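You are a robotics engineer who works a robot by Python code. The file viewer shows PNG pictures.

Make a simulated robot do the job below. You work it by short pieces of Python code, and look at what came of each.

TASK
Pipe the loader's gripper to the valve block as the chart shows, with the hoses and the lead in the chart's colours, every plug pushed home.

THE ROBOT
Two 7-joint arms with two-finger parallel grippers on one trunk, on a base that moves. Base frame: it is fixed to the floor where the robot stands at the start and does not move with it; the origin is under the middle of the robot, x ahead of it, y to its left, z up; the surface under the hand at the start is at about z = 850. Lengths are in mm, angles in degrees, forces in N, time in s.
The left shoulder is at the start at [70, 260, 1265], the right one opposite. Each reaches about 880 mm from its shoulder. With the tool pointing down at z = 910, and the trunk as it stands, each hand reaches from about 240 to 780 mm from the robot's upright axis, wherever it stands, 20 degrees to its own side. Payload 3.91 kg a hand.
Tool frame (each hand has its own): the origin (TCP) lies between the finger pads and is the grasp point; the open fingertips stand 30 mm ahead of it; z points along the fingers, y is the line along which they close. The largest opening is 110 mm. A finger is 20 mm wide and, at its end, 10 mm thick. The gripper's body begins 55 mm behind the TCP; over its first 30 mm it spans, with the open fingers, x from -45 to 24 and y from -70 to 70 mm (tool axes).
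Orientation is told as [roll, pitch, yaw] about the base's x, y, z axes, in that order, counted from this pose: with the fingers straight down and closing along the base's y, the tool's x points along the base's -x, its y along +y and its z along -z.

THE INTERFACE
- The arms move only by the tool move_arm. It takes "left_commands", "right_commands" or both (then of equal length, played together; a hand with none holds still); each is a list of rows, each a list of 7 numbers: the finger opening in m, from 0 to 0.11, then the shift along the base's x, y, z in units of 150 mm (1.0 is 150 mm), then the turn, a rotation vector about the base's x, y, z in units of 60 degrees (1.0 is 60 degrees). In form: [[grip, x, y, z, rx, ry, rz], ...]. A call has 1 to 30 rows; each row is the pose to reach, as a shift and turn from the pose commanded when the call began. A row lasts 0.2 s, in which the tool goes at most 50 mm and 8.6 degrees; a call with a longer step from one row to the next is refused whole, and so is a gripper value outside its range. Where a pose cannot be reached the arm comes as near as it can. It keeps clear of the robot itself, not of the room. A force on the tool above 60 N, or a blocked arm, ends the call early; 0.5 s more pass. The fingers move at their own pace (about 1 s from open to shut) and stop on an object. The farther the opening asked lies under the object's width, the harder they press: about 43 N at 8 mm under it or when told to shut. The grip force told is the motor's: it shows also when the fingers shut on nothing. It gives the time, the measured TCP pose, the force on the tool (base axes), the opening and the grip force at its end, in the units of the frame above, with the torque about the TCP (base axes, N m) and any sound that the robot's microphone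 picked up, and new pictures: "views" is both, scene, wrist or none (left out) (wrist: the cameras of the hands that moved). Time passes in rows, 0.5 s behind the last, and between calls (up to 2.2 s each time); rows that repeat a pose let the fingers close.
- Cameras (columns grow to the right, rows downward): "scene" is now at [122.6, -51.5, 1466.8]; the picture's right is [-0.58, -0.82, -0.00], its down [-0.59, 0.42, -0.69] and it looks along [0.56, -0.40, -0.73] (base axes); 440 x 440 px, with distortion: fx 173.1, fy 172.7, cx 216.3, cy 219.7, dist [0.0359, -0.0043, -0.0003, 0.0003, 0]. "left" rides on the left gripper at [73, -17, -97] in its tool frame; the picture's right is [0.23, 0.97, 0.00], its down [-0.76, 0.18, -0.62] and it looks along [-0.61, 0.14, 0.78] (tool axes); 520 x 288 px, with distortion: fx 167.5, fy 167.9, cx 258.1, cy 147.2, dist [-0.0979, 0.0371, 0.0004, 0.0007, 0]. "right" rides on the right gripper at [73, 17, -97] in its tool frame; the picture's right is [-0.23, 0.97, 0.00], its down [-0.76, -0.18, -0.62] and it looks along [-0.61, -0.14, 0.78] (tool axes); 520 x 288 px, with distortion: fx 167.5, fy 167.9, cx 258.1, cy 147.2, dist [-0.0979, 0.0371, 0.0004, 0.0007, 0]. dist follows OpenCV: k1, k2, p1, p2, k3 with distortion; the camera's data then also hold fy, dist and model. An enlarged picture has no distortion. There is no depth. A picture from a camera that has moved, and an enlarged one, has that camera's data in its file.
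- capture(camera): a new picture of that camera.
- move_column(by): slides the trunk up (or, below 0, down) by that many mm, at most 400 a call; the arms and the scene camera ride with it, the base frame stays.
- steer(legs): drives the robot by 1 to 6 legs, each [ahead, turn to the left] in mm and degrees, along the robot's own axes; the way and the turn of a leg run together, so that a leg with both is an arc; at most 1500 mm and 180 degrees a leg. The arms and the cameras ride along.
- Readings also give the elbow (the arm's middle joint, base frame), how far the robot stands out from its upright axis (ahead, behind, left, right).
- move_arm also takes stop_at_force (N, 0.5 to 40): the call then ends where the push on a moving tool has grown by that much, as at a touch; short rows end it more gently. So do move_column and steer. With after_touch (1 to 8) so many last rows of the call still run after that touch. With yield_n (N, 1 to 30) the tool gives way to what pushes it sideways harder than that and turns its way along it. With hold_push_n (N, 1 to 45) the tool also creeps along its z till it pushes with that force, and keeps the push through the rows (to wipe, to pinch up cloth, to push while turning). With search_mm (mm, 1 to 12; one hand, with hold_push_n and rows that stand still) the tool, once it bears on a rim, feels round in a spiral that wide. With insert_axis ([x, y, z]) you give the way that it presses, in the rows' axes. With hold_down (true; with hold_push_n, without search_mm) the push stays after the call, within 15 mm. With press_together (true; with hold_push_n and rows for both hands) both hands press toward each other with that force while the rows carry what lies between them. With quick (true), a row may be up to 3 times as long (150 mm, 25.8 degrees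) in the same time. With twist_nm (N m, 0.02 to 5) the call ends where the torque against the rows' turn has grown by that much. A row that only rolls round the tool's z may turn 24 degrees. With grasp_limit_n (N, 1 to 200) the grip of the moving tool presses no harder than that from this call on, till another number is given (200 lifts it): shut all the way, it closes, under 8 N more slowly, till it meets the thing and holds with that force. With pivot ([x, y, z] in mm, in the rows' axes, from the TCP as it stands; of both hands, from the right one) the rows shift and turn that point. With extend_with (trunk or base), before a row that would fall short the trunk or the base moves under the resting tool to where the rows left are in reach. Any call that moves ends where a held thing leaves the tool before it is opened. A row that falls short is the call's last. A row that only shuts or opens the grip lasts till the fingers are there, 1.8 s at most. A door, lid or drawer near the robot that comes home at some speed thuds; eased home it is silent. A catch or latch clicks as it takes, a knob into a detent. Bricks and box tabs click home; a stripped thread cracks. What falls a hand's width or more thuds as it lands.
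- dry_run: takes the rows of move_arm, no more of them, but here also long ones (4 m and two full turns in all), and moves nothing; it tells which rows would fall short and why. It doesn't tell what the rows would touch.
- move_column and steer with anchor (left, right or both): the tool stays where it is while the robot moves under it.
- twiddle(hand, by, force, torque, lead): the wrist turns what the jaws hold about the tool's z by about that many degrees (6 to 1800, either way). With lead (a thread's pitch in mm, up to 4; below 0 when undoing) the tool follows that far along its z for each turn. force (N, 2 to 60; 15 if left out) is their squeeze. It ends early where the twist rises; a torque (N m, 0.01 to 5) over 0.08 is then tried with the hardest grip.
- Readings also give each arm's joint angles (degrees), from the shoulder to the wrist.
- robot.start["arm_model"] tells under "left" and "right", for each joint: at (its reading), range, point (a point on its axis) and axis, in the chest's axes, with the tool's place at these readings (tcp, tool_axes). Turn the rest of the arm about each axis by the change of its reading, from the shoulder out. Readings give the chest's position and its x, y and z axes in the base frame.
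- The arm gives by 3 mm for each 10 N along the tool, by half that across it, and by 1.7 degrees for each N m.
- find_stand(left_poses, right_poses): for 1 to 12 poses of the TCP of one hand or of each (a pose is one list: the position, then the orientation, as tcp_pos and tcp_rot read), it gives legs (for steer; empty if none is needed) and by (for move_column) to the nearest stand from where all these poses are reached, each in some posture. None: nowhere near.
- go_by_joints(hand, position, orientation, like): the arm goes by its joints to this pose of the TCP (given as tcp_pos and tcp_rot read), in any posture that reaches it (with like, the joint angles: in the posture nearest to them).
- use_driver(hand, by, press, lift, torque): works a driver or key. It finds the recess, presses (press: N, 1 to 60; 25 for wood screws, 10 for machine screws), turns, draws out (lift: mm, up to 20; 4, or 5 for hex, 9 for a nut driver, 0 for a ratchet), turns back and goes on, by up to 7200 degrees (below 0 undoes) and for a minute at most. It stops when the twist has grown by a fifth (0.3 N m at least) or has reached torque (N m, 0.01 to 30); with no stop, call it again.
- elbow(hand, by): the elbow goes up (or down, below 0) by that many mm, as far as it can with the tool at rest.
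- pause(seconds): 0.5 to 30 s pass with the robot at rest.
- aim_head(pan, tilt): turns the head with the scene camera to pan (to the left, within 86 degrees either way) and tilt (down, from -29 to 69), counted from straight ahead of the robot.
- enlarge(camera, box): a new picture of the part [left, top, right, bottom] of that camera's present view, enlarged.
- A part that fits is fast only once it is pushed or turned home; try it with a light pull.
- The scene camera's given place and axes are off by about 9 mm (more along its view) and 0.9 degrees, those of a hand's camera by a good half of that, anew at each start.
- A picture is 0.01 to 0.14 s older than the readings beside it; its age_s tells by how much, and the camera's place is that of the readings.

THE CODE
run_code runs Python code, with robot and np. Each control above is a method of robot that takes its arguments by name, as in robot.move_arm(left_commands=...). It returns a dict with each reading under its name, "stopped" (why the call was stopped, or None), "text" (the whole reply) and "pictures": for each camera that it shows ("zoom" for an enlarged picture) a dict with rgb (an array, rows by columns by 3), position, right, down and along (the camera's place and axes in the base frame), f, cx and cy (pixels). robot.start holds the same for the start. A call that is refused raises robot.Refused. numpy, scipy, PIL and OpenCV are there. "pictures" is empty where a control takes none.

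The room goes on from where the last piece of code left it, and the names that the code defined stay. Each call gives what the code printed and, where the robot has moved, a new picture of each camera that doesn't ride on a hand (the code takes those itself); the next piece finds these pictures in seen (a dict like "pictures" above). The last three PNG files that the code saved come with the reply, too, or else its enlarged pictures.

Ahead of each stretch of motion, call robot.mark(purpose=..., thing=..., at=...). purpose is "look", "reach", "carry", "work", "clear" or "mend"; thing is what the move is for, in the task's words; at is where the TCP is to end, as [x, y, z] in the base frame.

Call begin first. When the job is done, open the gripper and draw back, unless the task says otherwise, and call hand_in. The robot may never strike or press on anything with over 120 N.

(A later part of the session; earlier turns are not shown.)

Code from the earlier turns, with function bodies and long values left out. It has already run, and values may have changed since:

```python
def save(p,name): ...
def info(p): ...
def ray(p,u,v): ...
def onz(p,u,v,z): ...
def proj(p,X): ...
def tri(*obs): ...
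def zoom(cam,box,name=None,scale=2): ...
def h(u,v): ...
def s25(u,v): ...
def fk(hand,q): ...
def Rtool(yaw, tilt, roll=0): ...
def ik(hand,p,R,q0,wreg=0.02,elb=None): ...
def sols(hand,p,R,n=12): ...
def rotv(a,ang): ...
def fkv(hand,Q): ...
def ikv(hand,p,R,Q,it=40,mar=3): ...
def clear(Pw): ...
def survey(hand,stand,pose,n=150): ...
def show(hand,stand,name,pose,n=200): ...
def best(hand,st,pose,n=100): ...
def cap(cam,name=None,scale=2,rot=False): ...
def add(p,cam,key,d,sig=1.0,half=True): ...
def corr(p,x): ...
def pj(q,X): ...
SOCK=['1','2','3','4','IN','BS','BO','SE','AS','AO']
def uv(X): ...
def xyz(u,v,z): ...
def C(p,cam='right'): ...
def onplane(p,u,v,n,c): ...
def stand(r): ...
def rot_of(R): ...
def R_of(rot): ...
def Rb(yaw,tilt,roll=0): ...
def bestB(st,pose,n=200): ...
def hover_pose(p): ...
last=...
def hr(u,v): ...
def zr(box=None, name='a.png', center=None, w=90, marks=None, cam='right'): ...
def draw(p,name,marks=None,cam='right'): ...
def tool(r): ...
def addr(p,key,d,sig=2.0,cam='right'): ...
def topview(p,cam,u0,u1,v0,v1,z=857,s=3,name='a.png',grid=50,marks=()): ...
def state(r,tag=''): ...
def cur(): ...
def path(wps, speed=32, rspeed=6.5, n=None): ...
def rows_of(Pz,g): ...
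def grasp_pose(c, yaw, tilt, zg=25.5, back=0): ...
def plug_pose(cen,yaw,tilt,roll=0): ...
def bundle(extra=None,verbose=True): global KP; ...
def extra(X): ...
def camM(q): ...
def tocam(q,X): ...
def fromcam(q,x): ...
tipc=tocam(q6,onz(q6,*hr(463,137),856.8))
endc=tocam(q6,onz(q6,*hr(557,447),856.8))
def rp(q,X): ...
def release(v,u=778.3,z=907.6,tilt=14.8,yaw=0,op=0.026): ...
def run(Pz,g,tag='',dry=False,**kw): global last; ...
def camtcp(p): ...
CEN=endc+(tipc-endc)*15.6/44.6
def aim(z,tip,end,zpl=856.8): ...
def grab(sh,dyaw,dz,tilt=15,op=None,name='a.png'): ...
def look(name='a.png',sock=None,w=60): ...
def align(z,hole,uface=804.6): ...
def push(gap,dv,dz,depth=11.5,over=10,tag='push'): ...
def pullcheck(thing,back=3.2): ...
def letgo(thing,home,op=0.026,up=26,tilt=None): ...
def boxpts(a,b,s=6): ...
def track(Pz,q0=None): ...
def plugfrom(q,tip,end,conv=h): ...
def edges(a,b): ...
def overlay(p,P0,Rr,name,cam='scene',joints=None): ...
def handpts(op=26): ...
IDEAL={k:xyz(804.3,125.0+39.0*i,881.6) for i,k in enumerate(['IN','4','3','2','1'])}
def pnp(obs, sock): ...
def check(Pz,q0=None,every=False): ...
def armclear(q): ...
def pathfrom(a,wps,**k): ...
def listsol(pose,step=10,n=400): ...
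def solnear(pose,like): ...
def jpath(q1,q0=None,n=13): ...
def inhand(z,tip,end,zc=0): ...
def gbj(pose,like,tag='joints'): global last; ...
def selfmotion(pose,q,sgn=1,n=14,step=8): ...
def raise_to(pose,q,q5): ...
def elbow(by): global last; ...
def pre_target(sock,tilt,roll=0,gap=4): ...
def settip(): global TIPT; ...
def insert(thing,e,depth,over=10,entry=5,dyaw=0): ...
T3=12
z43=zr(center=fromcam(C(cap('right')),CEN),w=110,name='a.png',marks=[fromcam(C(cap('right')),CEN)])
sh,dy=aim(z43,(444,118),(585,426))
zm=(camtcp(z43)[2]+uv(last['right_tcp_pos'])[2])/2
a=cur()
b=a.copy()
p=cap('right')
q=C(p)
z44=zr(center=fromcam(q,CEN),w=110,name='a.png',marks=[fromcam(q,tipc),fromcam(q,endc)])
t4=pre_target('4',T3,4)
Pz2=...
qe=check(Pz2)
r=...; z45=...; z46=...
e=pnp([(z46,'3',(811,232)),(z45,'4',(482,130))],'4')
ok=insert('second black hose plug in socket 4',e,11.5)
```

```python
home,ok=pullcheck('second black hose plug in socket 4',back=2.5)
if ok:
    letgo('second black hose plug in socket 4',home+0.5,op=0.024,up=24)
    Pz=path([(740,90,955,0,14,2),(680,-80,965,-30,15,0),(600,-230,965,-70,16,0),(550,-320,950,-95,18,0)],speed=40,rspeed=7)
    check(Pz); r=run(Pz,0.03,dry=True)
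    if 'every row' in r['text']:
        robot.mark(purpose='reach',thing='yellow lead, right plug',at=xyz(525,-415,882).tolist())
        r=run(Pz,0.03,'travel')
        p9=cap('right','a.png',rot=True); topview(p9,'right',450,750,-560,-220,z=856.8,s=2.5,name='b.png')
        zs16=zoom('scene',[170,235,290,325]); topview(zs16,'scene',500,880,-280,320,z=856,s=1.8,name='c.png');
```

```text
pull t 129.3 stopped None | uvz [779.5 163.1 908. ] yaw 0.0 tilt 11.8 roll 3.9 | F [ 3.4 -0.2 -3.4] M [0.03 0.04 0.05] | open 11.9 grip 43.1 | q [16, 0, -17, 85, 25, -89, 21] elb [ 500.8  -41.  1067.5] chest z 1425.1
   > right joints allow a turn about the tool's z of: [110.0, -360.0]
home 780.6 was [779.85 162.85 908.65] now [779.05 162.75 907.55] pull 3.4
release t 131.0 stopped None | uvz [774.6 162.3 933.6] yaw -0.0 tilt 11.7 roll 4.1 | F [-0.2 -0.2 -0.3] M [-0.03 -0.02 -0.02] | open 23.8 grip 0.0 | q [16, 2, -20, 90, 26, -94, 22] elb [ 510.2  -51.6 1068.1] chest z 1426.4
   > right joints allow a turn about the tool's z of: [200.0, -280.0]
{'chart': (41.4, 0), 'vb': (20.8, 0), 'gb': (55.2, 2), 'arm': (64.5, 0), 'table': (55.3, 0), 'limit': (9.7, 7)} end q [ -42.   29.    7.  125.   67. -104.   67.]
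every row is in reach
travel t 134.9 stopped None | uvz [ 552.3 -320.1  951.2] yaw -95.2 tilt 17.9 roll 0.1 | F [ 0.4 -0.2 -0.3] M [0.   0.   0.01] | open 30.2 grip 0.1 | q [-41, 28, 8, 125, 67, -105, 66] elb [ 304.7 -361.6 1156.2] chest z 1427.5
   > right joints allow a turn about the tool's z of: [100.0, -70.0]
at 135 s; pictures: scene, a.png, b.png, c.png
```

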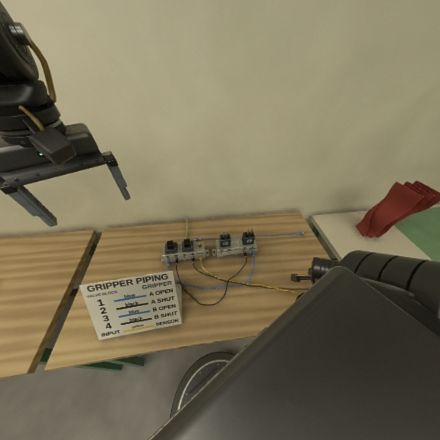

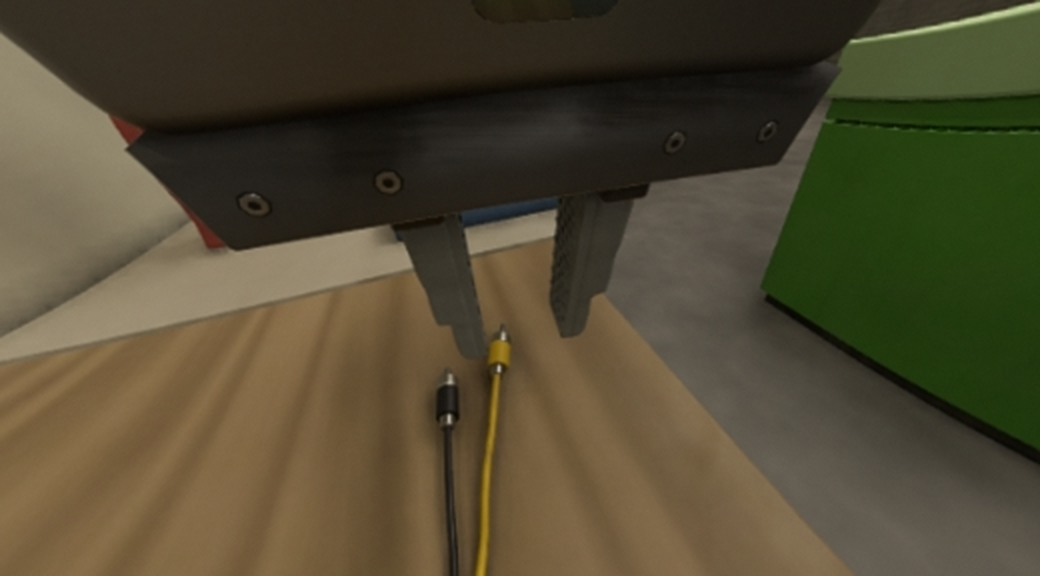

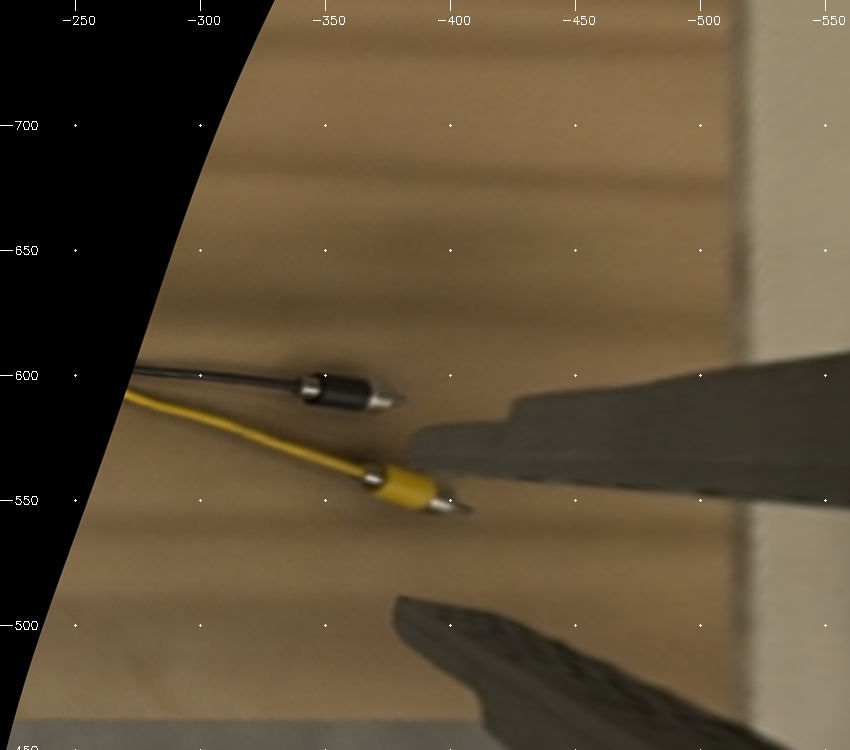

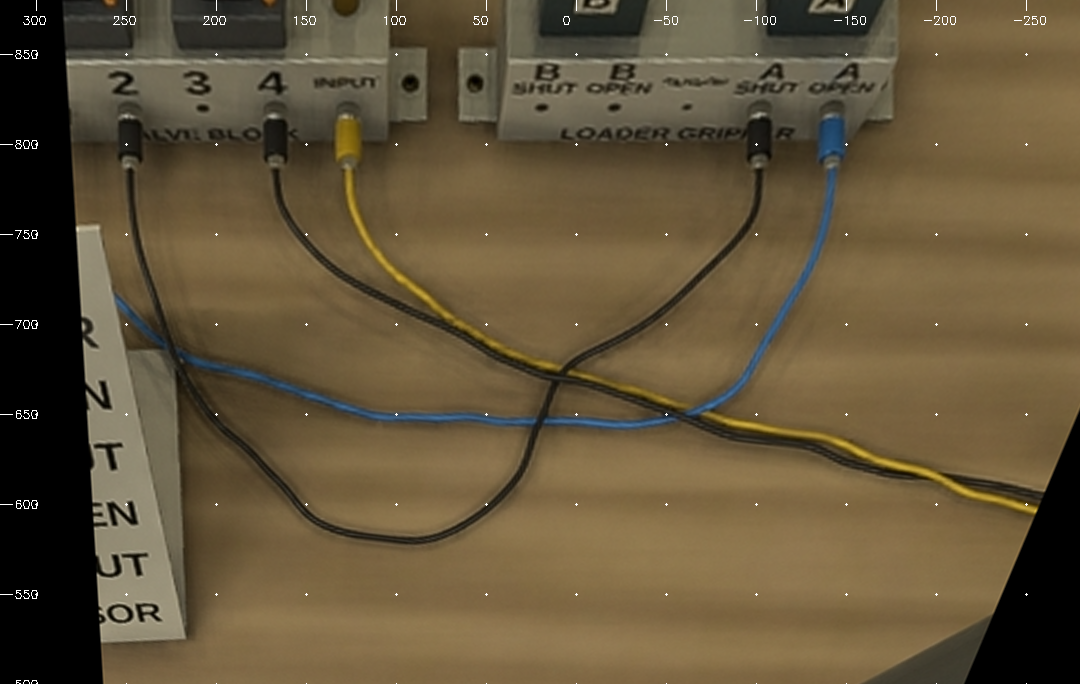

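```python
cy=np.array([555,-379,856.8]); pre=grasp_pose(cy,-108,15,25.6,back=20)
Pz=path([(557,-358,920,-106,16,0),pre],n=6); check(Pz)
r=run(Pz,0.028,'pre')
z48=zr(center=xyz(*cy)+[0,0,8],w=110,name='a.png',marks=[xyz(*cy)])
```

```text
{'chart': (417.4, 0), 'vb': (384.3, 0), 'gb': (213.9, 5), 'arm': (257.3, 5), 'table': (19.3, 5), 'limit': (7.1, 5)} end q [ -29.   16.   26.  107.   77. -102.   40.]
pre t 136.6 stopped None | uvz [ 558.5 -367.8  900.3] yaw -107.9 tilt 15.1 roll -0.2 | F [-0.6 -0.1  0. ] M [-0.    0.01 -0.02] | open 28.2 grip 0.1 | q [-28, 13, 29, 108, 68, -101, 45] elb [ 307.  -271.5 1093.3] chest z 1426.3
   > right joints allow a turn about the tool's z of: [130.0, -280.0]
at 137 s; pictures: scene, a.png
```

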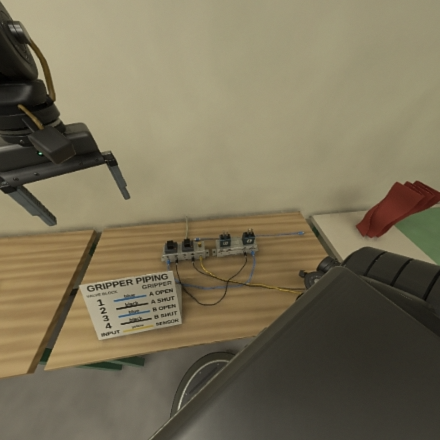

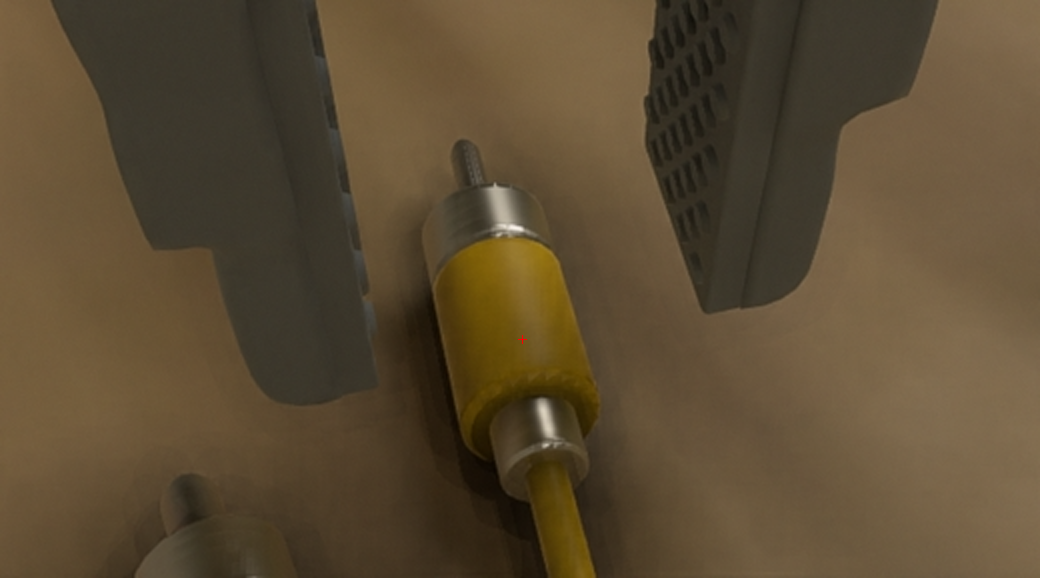

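```python
sh,dy=aim(z48,(462,142),(545,470))
zm=(camtcp(z48)[2]+uv(last['right_tcp_pos'])[2])/2; print(zm)
z49=grab(sh,dy*0.6,881.8-zm,tilt=15)
```

```text
plug [ 556.1 -378.8  856.8] len 47.9 yaw -109.5 dyaw -1.0 shift [  0.5  -2.7 -17. ] | cmd [ 558.6 -367.8  900.8 -108.    15.     0. ] cam [ 558.8 -367.6  900.2] read [ 558.5 -367.8  900.3]
900.25
down t 138.3 stopped None | uvz [ 559.2 -369.9  881.6] yaw -108.3 tilt 15.2 roll -0.1 | F [-0.   0.4  1.1] M [0.04 0.03 0.  ] | open 28.2 grip 0.0 | q [-24, 10, 33, 104, 68, -97, 39] elb [ 312.6 -241.  1080. ] chest z 1426.3
   > right joints allow a turn about the tool's z of: [140.0, -300.0]
shut t 139.2 stopped None | uvz [ 559.4 -369.9  881.6] yaw -108.3 tilt 15.2 roll -0.1 | F [0.3 0.6 1.9] M [-0.02 -0.03  0.  ] | open 11.7 grip 42.9 | q [-24, 10, 33, 104, 68, -97, 40] elb [ 312.6 -241.  1080. ] chest z 1426.3
   > right joints allow a turn about the tool's z of: [140.0, -300.0]
cam [ 557.1 -369.4  881.3] cmd [ 559.1 -370.5  882.4 -108.6   15.     0. ]
at 139 s; pictures: scene, a.png
```

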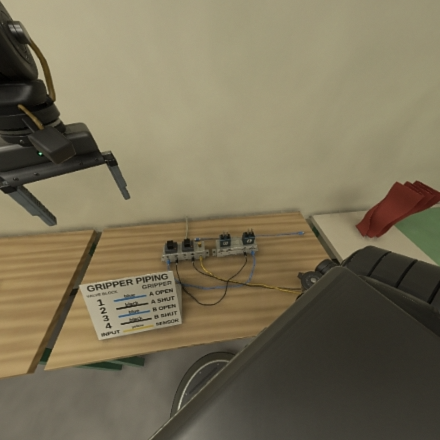

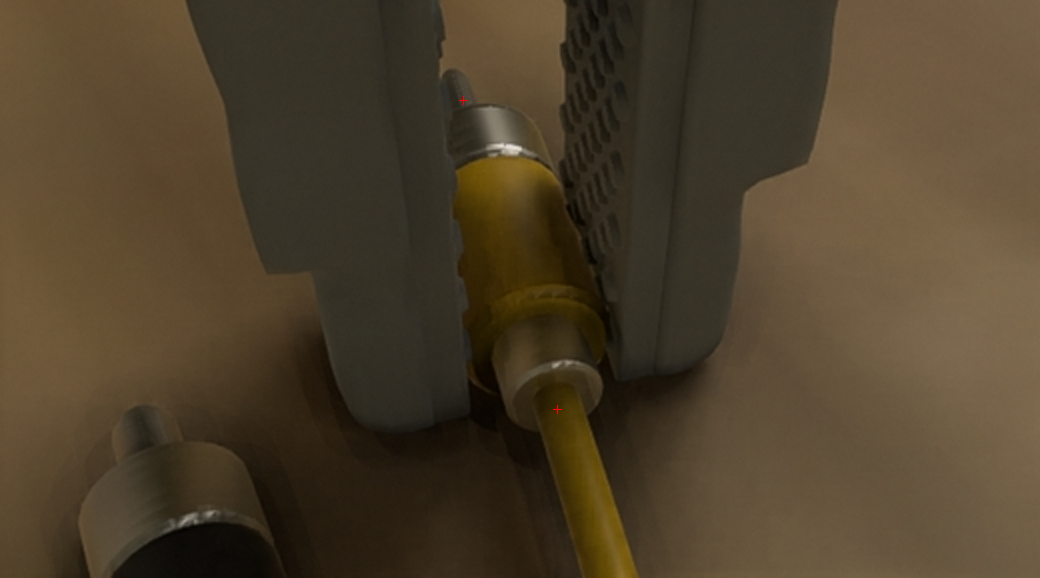

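```python
TIP,END=inhand(z49,(452,72),(553,395),0.5); settip()
ts=pre_target('SE',15,0); print(ts); ts[2]=907.6
Pz2=path([(565,-360,912,-104,16,0),(625,-270,950,-68,17,0),(700,-130,948,-22,15,0),(738,ts[1]-6,918,-3,15,0),(750,ts[1],908.2,0,15,0),ts],speed=28,rspeed=7); qe=check(Pz2)
r=run(Pz2,0,dry=True)
if 'every row' in r['text']:
    robot.mark(purpose='carry',thing='yellow lead plug to SENSOR',at=xyz(*ts[:3]).tolist())
    r=run(Pz2,0,'carry')
    z50=look(sock='SE'); cap('right','b.png',rot=True)
    z51=zr([240,235,480,370],name='c.png',marks=[IDEAL[k] for k in SOCK]); print(z50['position'],z51['position'])
```

```text
centre fwd 1.1 lat 0.1 len 48.3
[-34.42982446  -0.54035796  36.20591334]
[757.87256344 -56.35964204 906.86113247   0.          15.           0.        ]
{'chart': (224.6, 17), 'vb': (115.0, 18), 'gb': (29.7, 18), 'arm': (70.3, 18), 'table': (12.5, 0), 'limit': (11.7, 3)} end q [ -2.   6.   5. 105.  35. -89. -12.]
every row is in reach
carry t 143.5 stopped None | uvz [760.6 -55.7 908.3] yaw 0.2 tilt 15.0 roll 0.0 | F [0.2 0.5 0.2] M [ 0.01  0.01 -0.04] | open 11.8 grip 43.1 | q [-2, 6, 5, 105, 33, -90, -10] elb [ 422.  -136.  1051.3] chest z 1426.7
   > right joints allow a turn about the tool's z of: [220.0, -240.0]
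cam tcp [758.1 -54.8 908. ] tip [800.6 -55.3 881.8] cmd [757.9 -56.4 907.6  -0.   15.    0. ]
[ 617.1 -244.7  983.4] [ 617.1 -244.7  983.4]
at 144 s; pictures: scene, a.png, b.png, c.png
```

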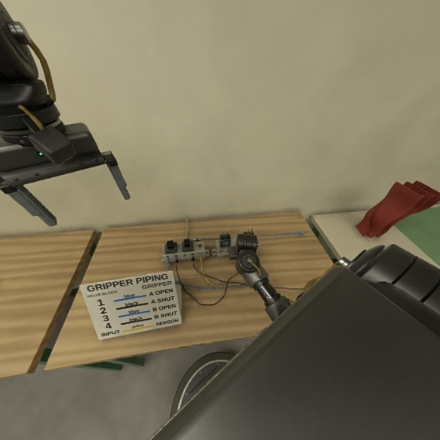

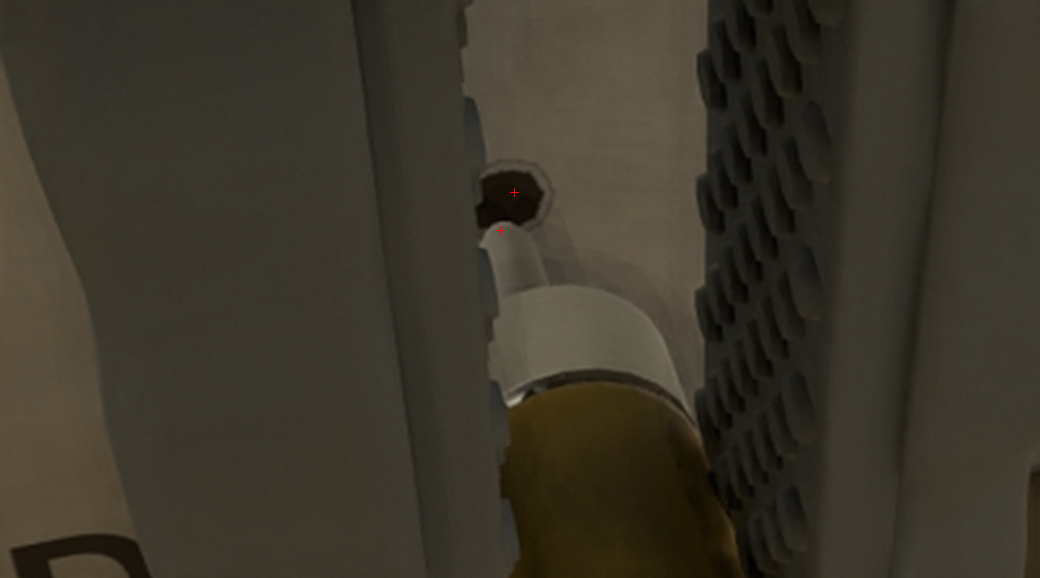

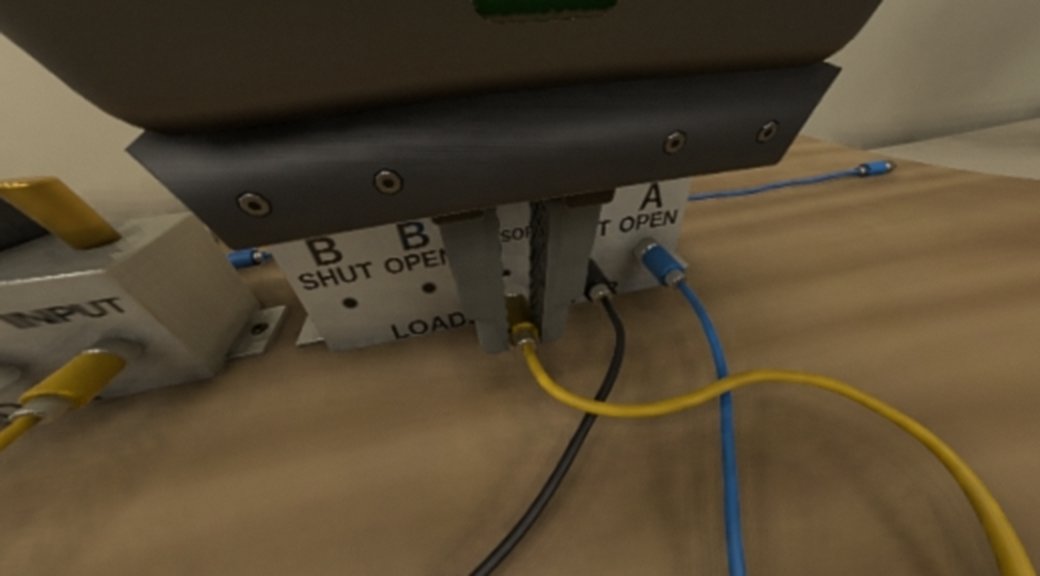

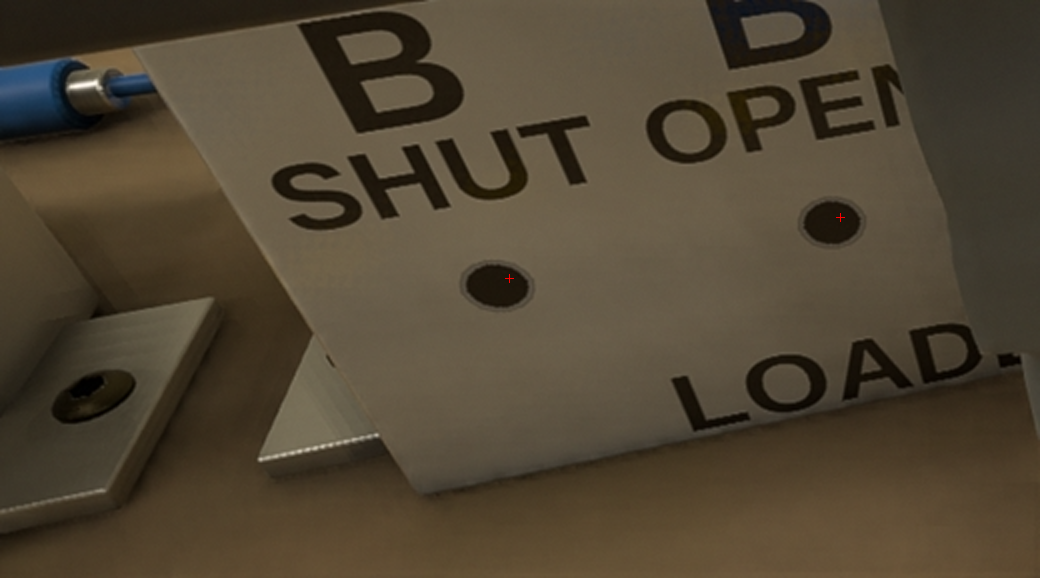

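```python
e=pnp([(z51,'BS',(497,285)),(z51,'BO',(832,222)),(z50,'SE',(506,199))],'SE')
e[2]-=0.4
ok=insert('yellow lead plug in SENSOR',e,14.8); print(ok)
z52=look(sock='SE')
```

```text
corr [ 1.54 -0.68 -0.62 -0.01 -0.05  0.08] res [-0.4  0.6  0.1  0.   0.3 -0.6]
gap 2.3 dv -0.8 dz 0.4 plug yaw -0.1 pitch -0.2
enter t 145.0 stopped None | uvz [765.1 -57.8 907.9] yaw 0.1 tilt 15.0 roll 0.0 | F [1.  0.3 0.5] M [ 0.02 -0.02  0.  ] | open 11.8 grip 42.7 | q [-2, 5, 6, 104, 33, -89, -11] elb [ 426.  -130.1 1046.5] chest z 1426.7
   > right joints allow a turn about the tool's z of: [220.0, -240.0]
push t 147.4 stopped None | uvz [778.5 -57.1 907.3] yaw 0.5 tilt 14.2 roll 0.1 | F [-11.3   3.3  -1. ] M [0.06 0.28 0.15] | open 11.7 grip 42.8 | q [1, 5, 8, 101, 32, -90, -12] elb [ 441.2 -121.  1050.3] chest z 1426.1
   > right joints allow a turn about the tool's z of: [230.0, -250.0]
   > heard: snap
True
cam tcp [778.6 -56.  907.1] tip [820.7 -56.  880.2] cmd [785.  -57.2 907.6  -0.   15.    0. ]
at 147 s; pictures: scene, a.png
```

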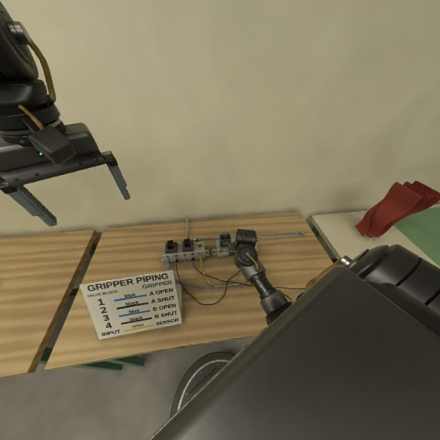

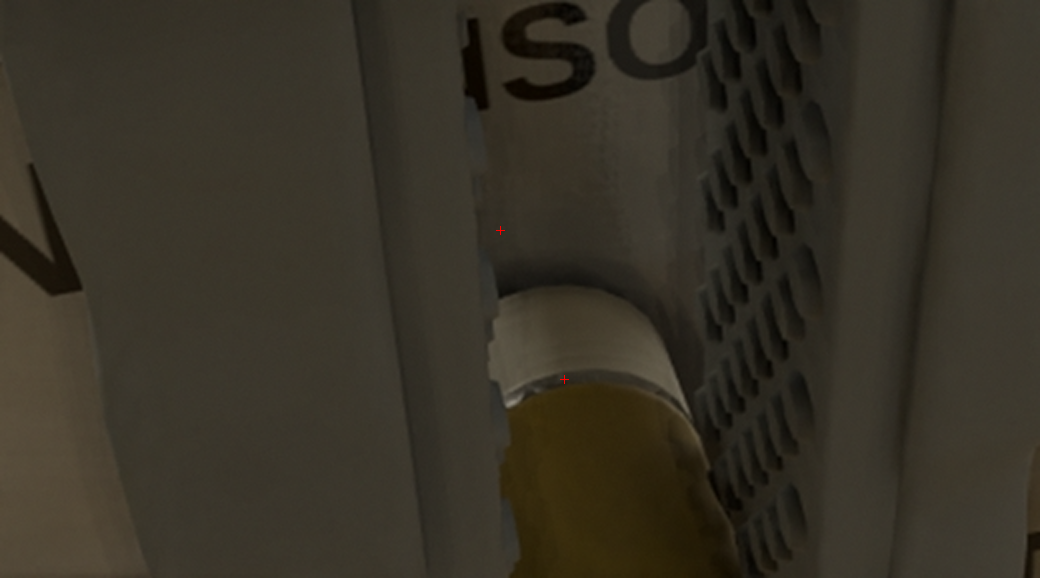

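```python
home,ok=pullcheck('yellow lead plug in SENSOR',back=2.8)
if ok:
    letgo('yellow lead plug in SENSOR',home+0.5,op=0.024,up=26)
    Pz=path([(745,-90,958,-8,15,0),(670,-220,962,-52,15,0),(604,-305,945,-92,16,0)],speed=36,rspeed=7)
    check(Pz); r=run(Pz,0.03,dry=True)
    if 'every row' in r['text']:
        robot.mark(purpose='reach',thing='second black hose, right plug',at=xyz(594,-348,882).tolist())
        r=run(Pz,0.03,'travel')
        p9=cap('right','a.png',rot=True); topview(p9,'right',480,750,-480,-200,z=856.8,s=3,name='b.png')
        zs16=zoom('scene',[170,235,290,325]); topview(zs16,'scene',500,880,-280,320,z=856,s=1.8,name='c.png');
```

```text
pull t 148.2 stopped None | uvz [778.3 -56.6 905.9] yaw 0.2 tilt 15.2 roll 0.0 | F [ 4.8  0.7 -1.3] M [ 0.02 -0.08  0.06] | open 11.7 grip 42.7 | q [0, 5, 8, 102, 32, -89, -12] elb [ 435.4 -123.4 1050.7] chest z 1425.9
   > right joints allow a turn about the tool's z of: [220.0, -250.0]
home 778.9 was [778.55 -56.55 907.2 ] now [778.15 -56.65 906.25] pull 4.8
release t 149.9 stopped None | uvz [771.3 -57.4 932.4] yaw 0.0 tilt 15.0 roll -0.1 | F [-1.   1.1 -0.5] M [-0.01  0.01 -0.01] | open 23.8 grip 0.0 | q [-1, 9, 3, 108, 33, -94, -7] elb [ 439.8 -149.  1051.4] chest z 1425.5
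   > right joints allow a turn about the tool's z of: [200.0, -230.0]
{'chart': (232.4, 0), 'vb': (138.5, 0), 'gb': (21.9, 0), 'arm': (71.6, 0), 'table': (60.4, 0), 'limit': (8.3, 15)} end q [ -32.   24.   14.  120.   55. -107.   63.]
every row is in reach
travel t 153.5 stopped None | uvz [ 604.8 -304.4  944.7] yaw -92.1 tilt 16.2 roll 0.2 | F [-0.1  0.4 -0.6] M [-0.02 -0.02  0.01] | open 29.7 grip 0.0 | q [-32, 25, 13, 120, 57, -107, 64] elb [ 331.8 -325.5 1119.5] chest z 1426.0
   > right joints allow a turn about the tool's z of: [110.0, -60.0]
at 153 s; pictures: scene, a.png, b.png, c.png
```

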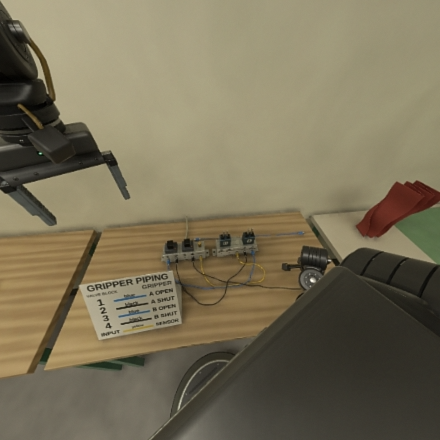

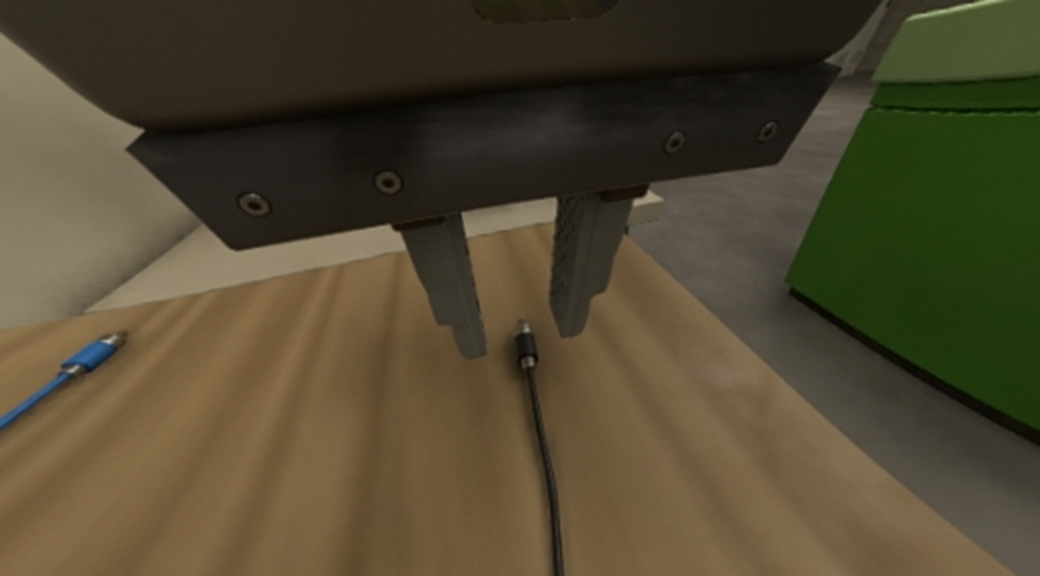

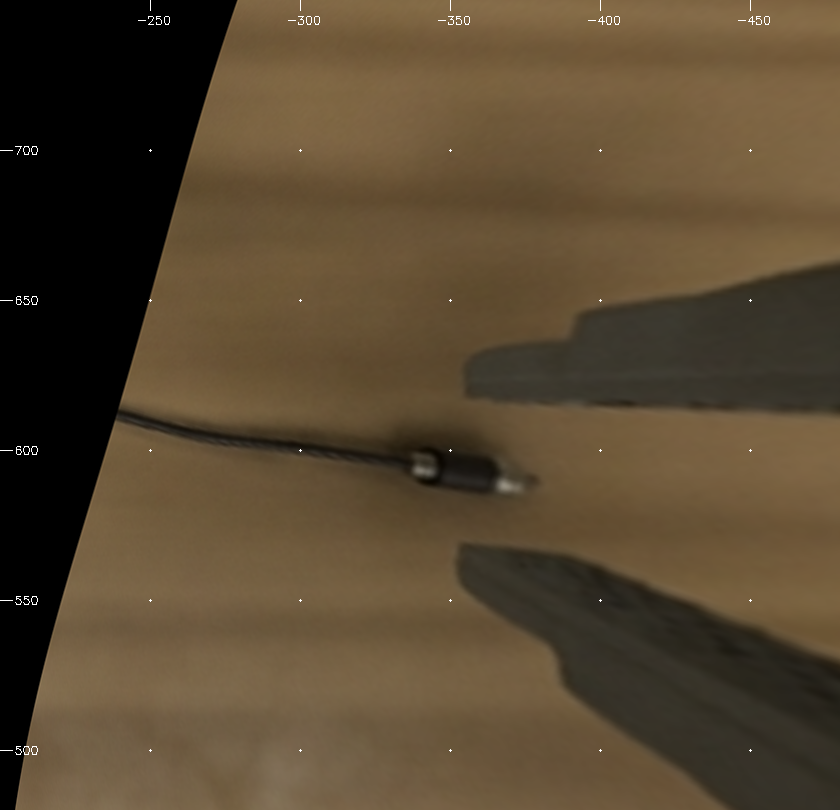

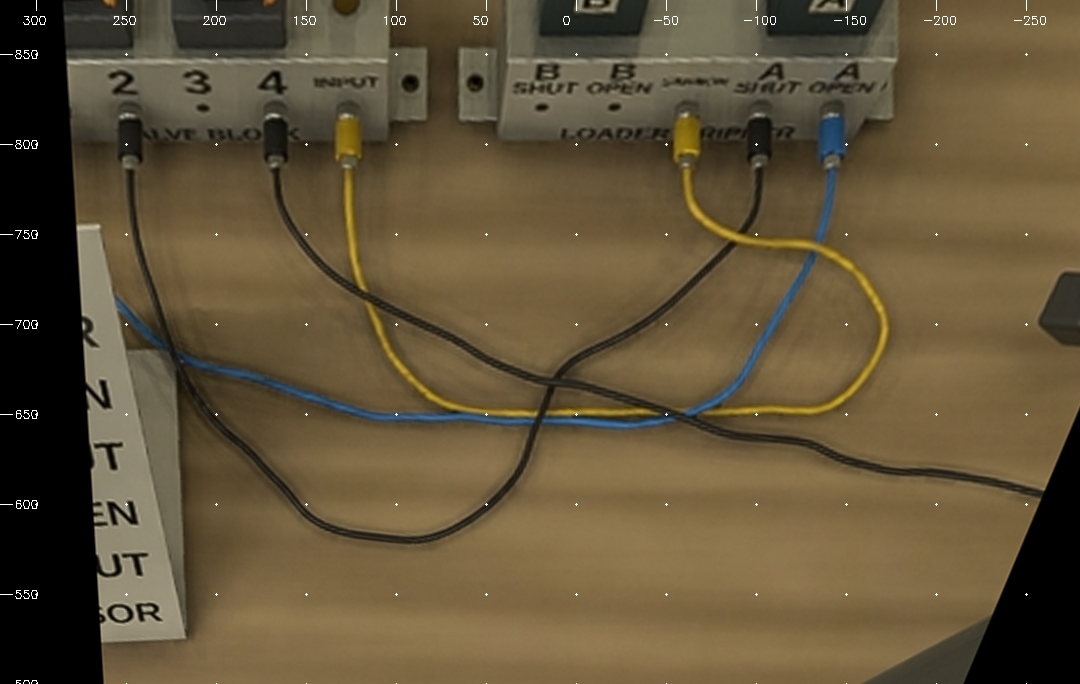

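```python
ck=np.array([593,-353,856.8]); pre=grasp_pose(ck,-98,15,25.6,back=20)
Pz=path([(597,-331,918,-97,15,0),pre],n=5); check(Pz)
r=run(Pz,0.028,'pre')
z53=zr(center=xyz(*ck)+[0,0,8],w=110,name='a.png',marks=[xyz(*ck)])
```

```text
{'chart': (401.4, 0), 'vb': (349.2, 0), 'gb': (183.1, 4), 'arm': (218.5, 0), 'table': (19.3, 4), 'limit': (8.6, 0)} end q [ -26.   15.   25.  109.   62. -100.   45.]
pre t 154.8 stopped None | uvz [ 598.1 -342.9  898.2] yaw -98.0 tilt 15.1 roll -0.1 | F [-0.8  0.2 -0.9] M [-0.01 -0.01  0.02] | open 27.7 grip 0.0 | q [-25, 15, 25, 108, 62, -100, 45] elb [ 326.1 -263.6 1086.4] chest z 1426.0
   > right joints allow a turn about the tool's z of: [130.0, -280.0]
at 155 s; pictures: scene, a.png
```

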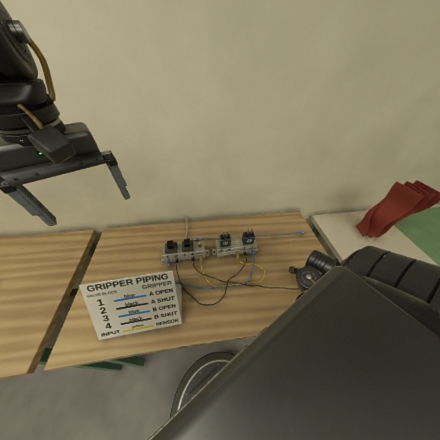

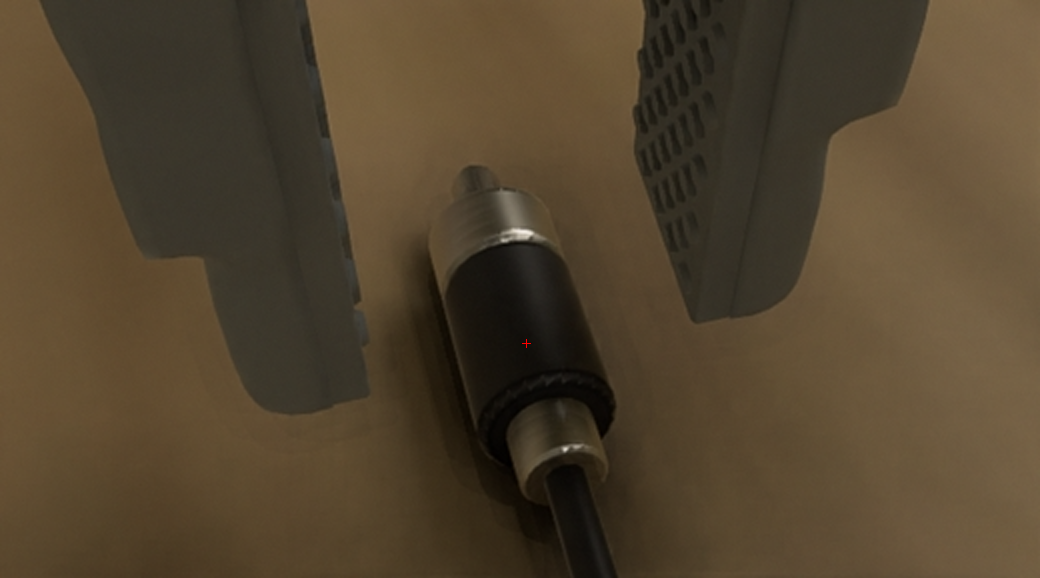

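```python
sh,dy=aim(z53,(472,171),(564,474))
zm=(camtcp(z53)[2]+uv(last['right_tcp_pos'])[2])/2; print(zm)
z54=grab(sh,dy*0.6,881.7-zm,tilt=15)
```

```text
plug [ 593.3 -352.1  856.8] len 43.5 yaw -98.3 dyaw 0.4 shift [ -1.2  -1.7 -16.5] | cmd [ 594.6 -341.3  900.8  -98.    15.     0. ] cam [ 596.3 -342.1  900.2] read [ 598.1 -342.9  898.2]
899.2
down t 156.3 stopped None | uvz [ 593.7 -342.9  880.9] yaw -98.0 tilt 15.2 roll 0.0 | F [ 0.5  0.9 -0.2] M [-0.02 -0.02  0.01] | open 27.7 grip 0.1 | q [-23, 11, 28, 105, 62, -96, 40] elb [ 327.6 -241.4 1074.4] chest z 1426.0
   > right joints allow a turn about the tool's z of: [140.0, -290.0]
shut t 157.5 stopped None | uvz [ 593.9 -343.1  880.7] yaw -97.7 tilt 15.1 roll -0.1 | F [ 0.4 -0.1 -0.1] M [0.03 0.02 0.04] | open 12.0 grip 43.0 | q [-23, 11, 29, 105, 62, -96, 40] elb [ 327.2 -238.6 1073.4] chest z 1426.0
   > right joints allow a turn about the tool's z of: [140.0, -290.0]
cam [ 593.4 -343.4  883.5] cmd [ 593.4 -343.   883.3  -97.7   15.     0. ]
at 158 s; pictures: scene, a.png
```

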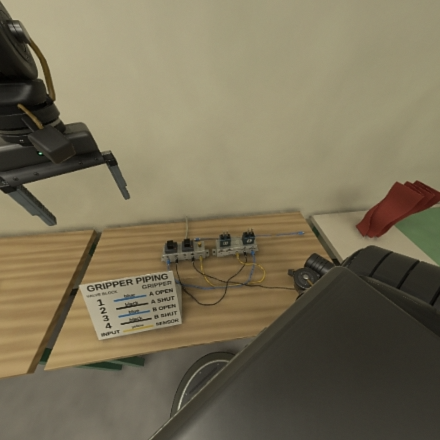

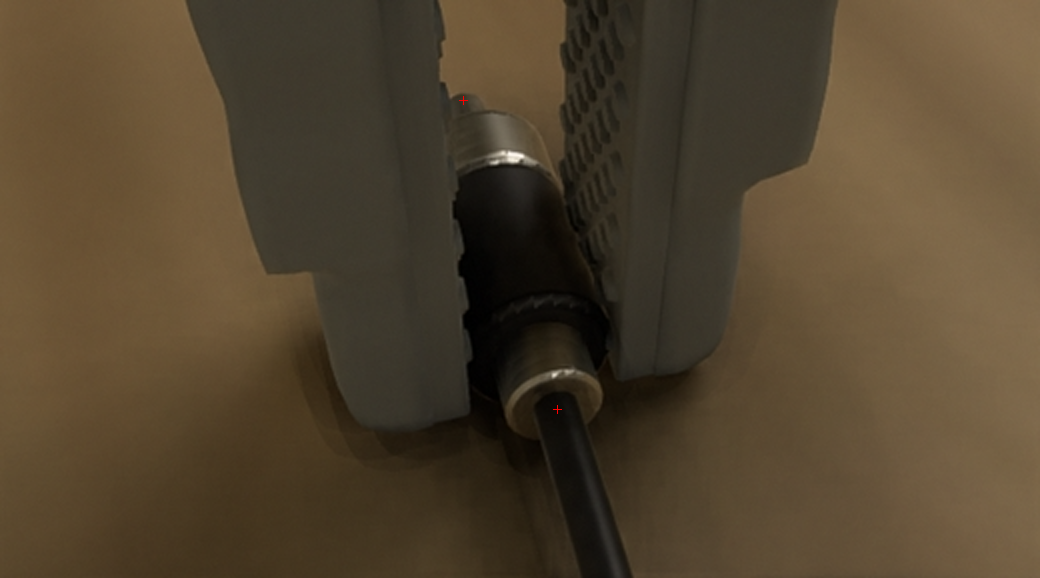

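```python
TIP,END=inhand(z54,(461,99),(554,404),0.0); settip()
ts=pre_target('BS',15,0); print(ts); ts[2]=908.0
Pz2=path([(592,-330,912,-94,16,0),(590,-200,945,-58,17,0),(630,-40,942,-20,15,0),(715,ts[1]-3,922,-3,15,0),(750,ts[1],908.6,0,15,0),ts],speed=30,rspeed=7); qe=check(Pz2)
r=run(Pz2,0,dry=True)
if 'every row' in r['text']:
    robot.mark(purpose='carry',thing='second black hose plug to B SHUT',at=xyz(*ts[:3]).tolist())
    r=run(Pz2,0,'carry')
    z55=look(sock='BS'); cap('right','b.png',rot=True)
    z56=zr([60,260,380,440],name='c.png',marks=[IDEAL[k] for k in SOCK]); print(z55['position'],z56['position'])
```

```text
centre fwd 0.6 lat 0.1 len 44.3
[-29.91720895  -0.66384096  35.56504926]
[762.39728313  21.76384096 907.41005614   0.          15.           0.        ]
{'chart': (139.7, 15), 'vb': (62.0, 18), 'gb': (25.2, 18), 'arm': (57.3, 18), 'table': (14.3, 0), 'limit': (12.2, 8)} end q [  2.   9.  -7. 102.  18. -90.  17.]
every row is in reach
carry t 161.8 stopped None | uvz [760.8  21.6 907.8] yaw 0.2 tilt 15.0 roll -0.2 | F [-0.6 -0.2 -0.2] M [-0.01 -0.03  0.  ] | open 12.1 grip 43.0 | q [1, 9, -7, 103, 17, -91, 19] elb [ 454.2 -138.6 1052.4] chest z 1426.0
   > right joints allow a turn about the tool's z of: [200.0, -260.0]
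cam tcp [760.6  21.8 908.5] tip [798.7  21.  882.1] cmd [762.4  21.8 908.   -0.   15.    0. ]
[ 643.7 -172.4  983.9] [ 643.7 -172.4  983.9]
at 162 s; pictures: scene, a.png, b.png, c.png
```

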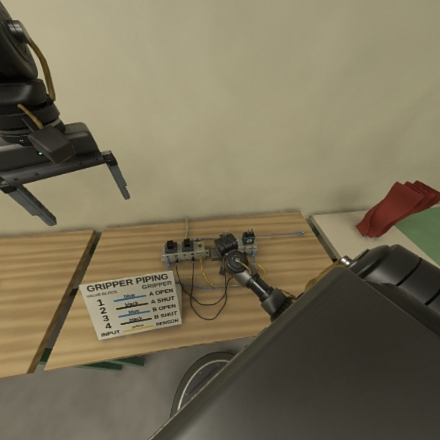

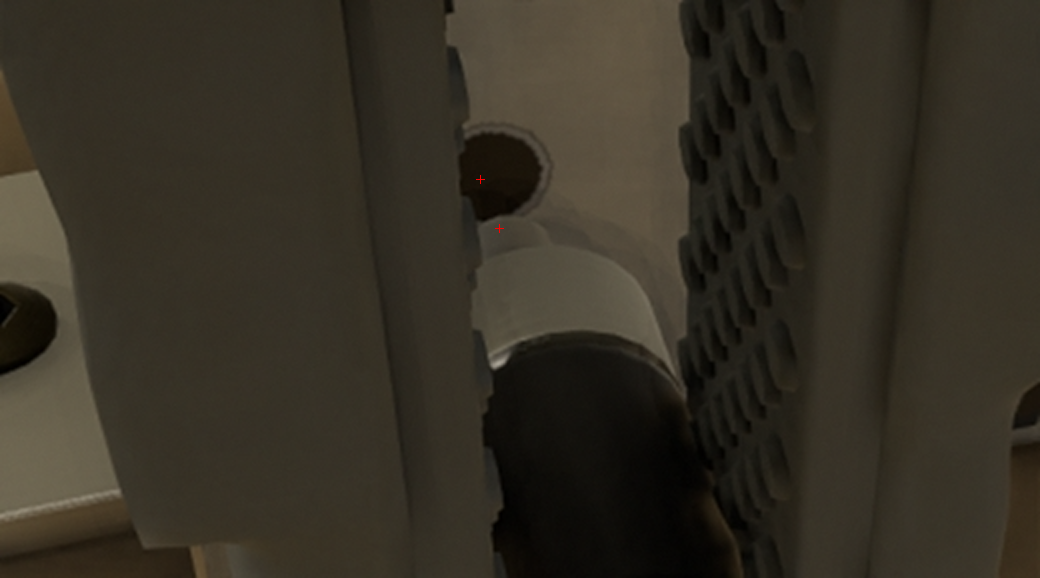

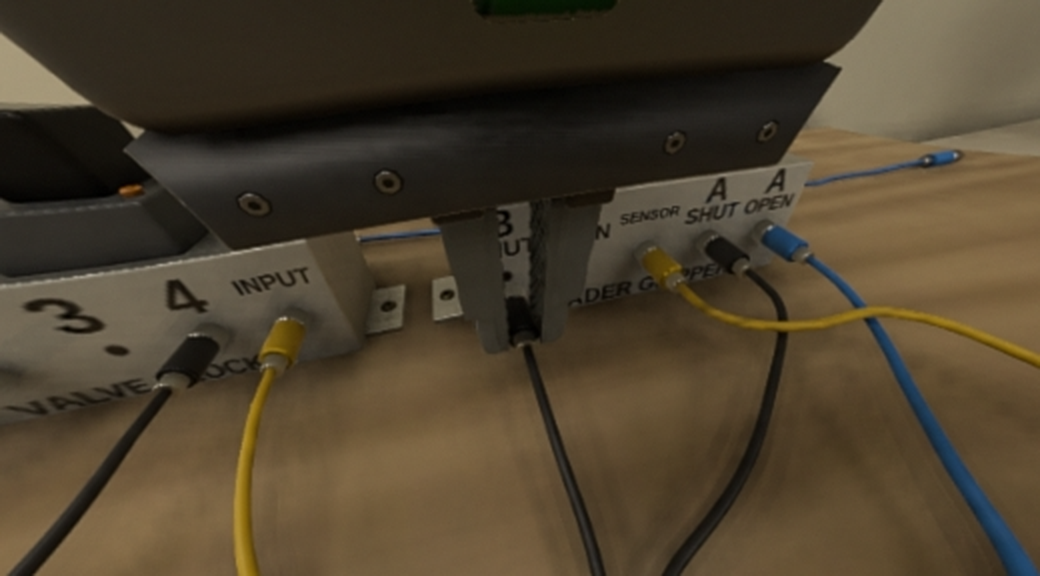

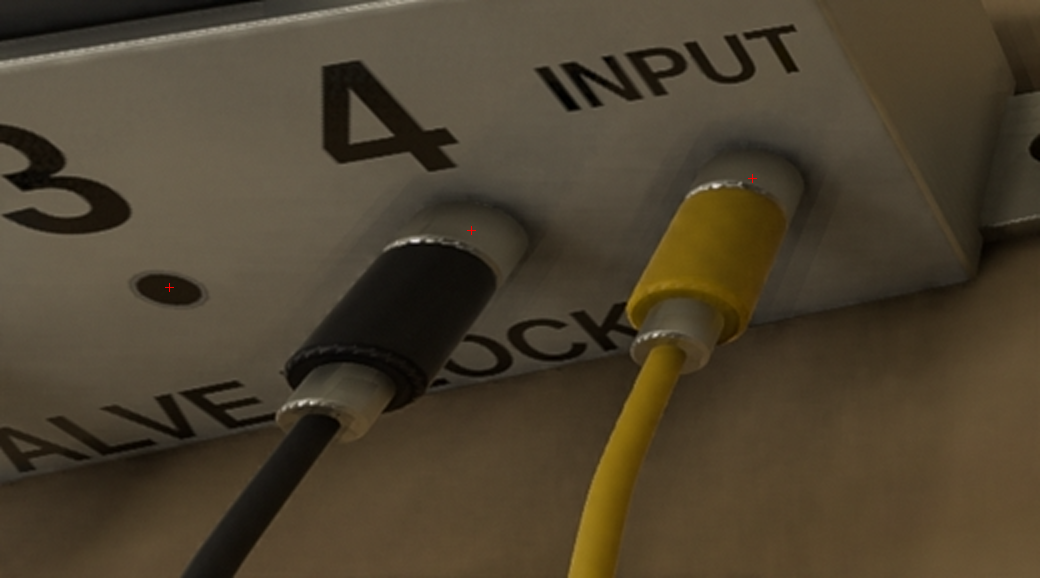

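```python
e=pnp([(z56,'3',(168,289)),(z55,'BS',(491,173))],'BS')
e[2]-=0.3; e[1]+=0.25
ok=insert('second black hose plug in B SHUT',e,11.6); print(ok)
z57=look(sock='BS')
```

```text
corr [ 0.57  0.61 -0.53  0.02 -0.    0.12] res [-0.   0.3  0.1 -0.4]
gap 5.3 dv -0.5 dz 0.1 plug yaw -0.5 pitch -0.0
enter t 163.3 stopped None | uvz [770.5  21.6 907.8] yaw 0.2 tilt 14.8 roll -0.2 | F [-3.2  0.8  1.4] M [0.   0.09 0.04] | open 12.1 grip 43.5 | q [3, 8, -5, 101, 16, -90, 17] elb [ 457.2 -130.9 1051.9] chest z 1424.7
   > right joints allow a turn about the tool's z of: [210.0, -270.0]
push t 165.3 stopped None | uvz [778.3  20.9 909.1] yaw 0.2 tilt 13.9 roll -0.2 | F [-23.2   0.3   3.1] M [-0.03  0.4   0.02] | open 12.0 grip 43.6 | q [4, 7, -3, 98, 16, -91, 16] elb [ 467.5 -118.8 1051.7] chest z 1424.1
   > right joints allow a turn about the tool's z of: [220.0, -270.0]
   > heard: snap
True
cam tcp [777.1  22.2 907.4] tip [814.7  21.6 880.2] cmd [789.3  21.5 907.8  -0.   15.    0. ]
at 165 s; pictures: scene, a.png
```

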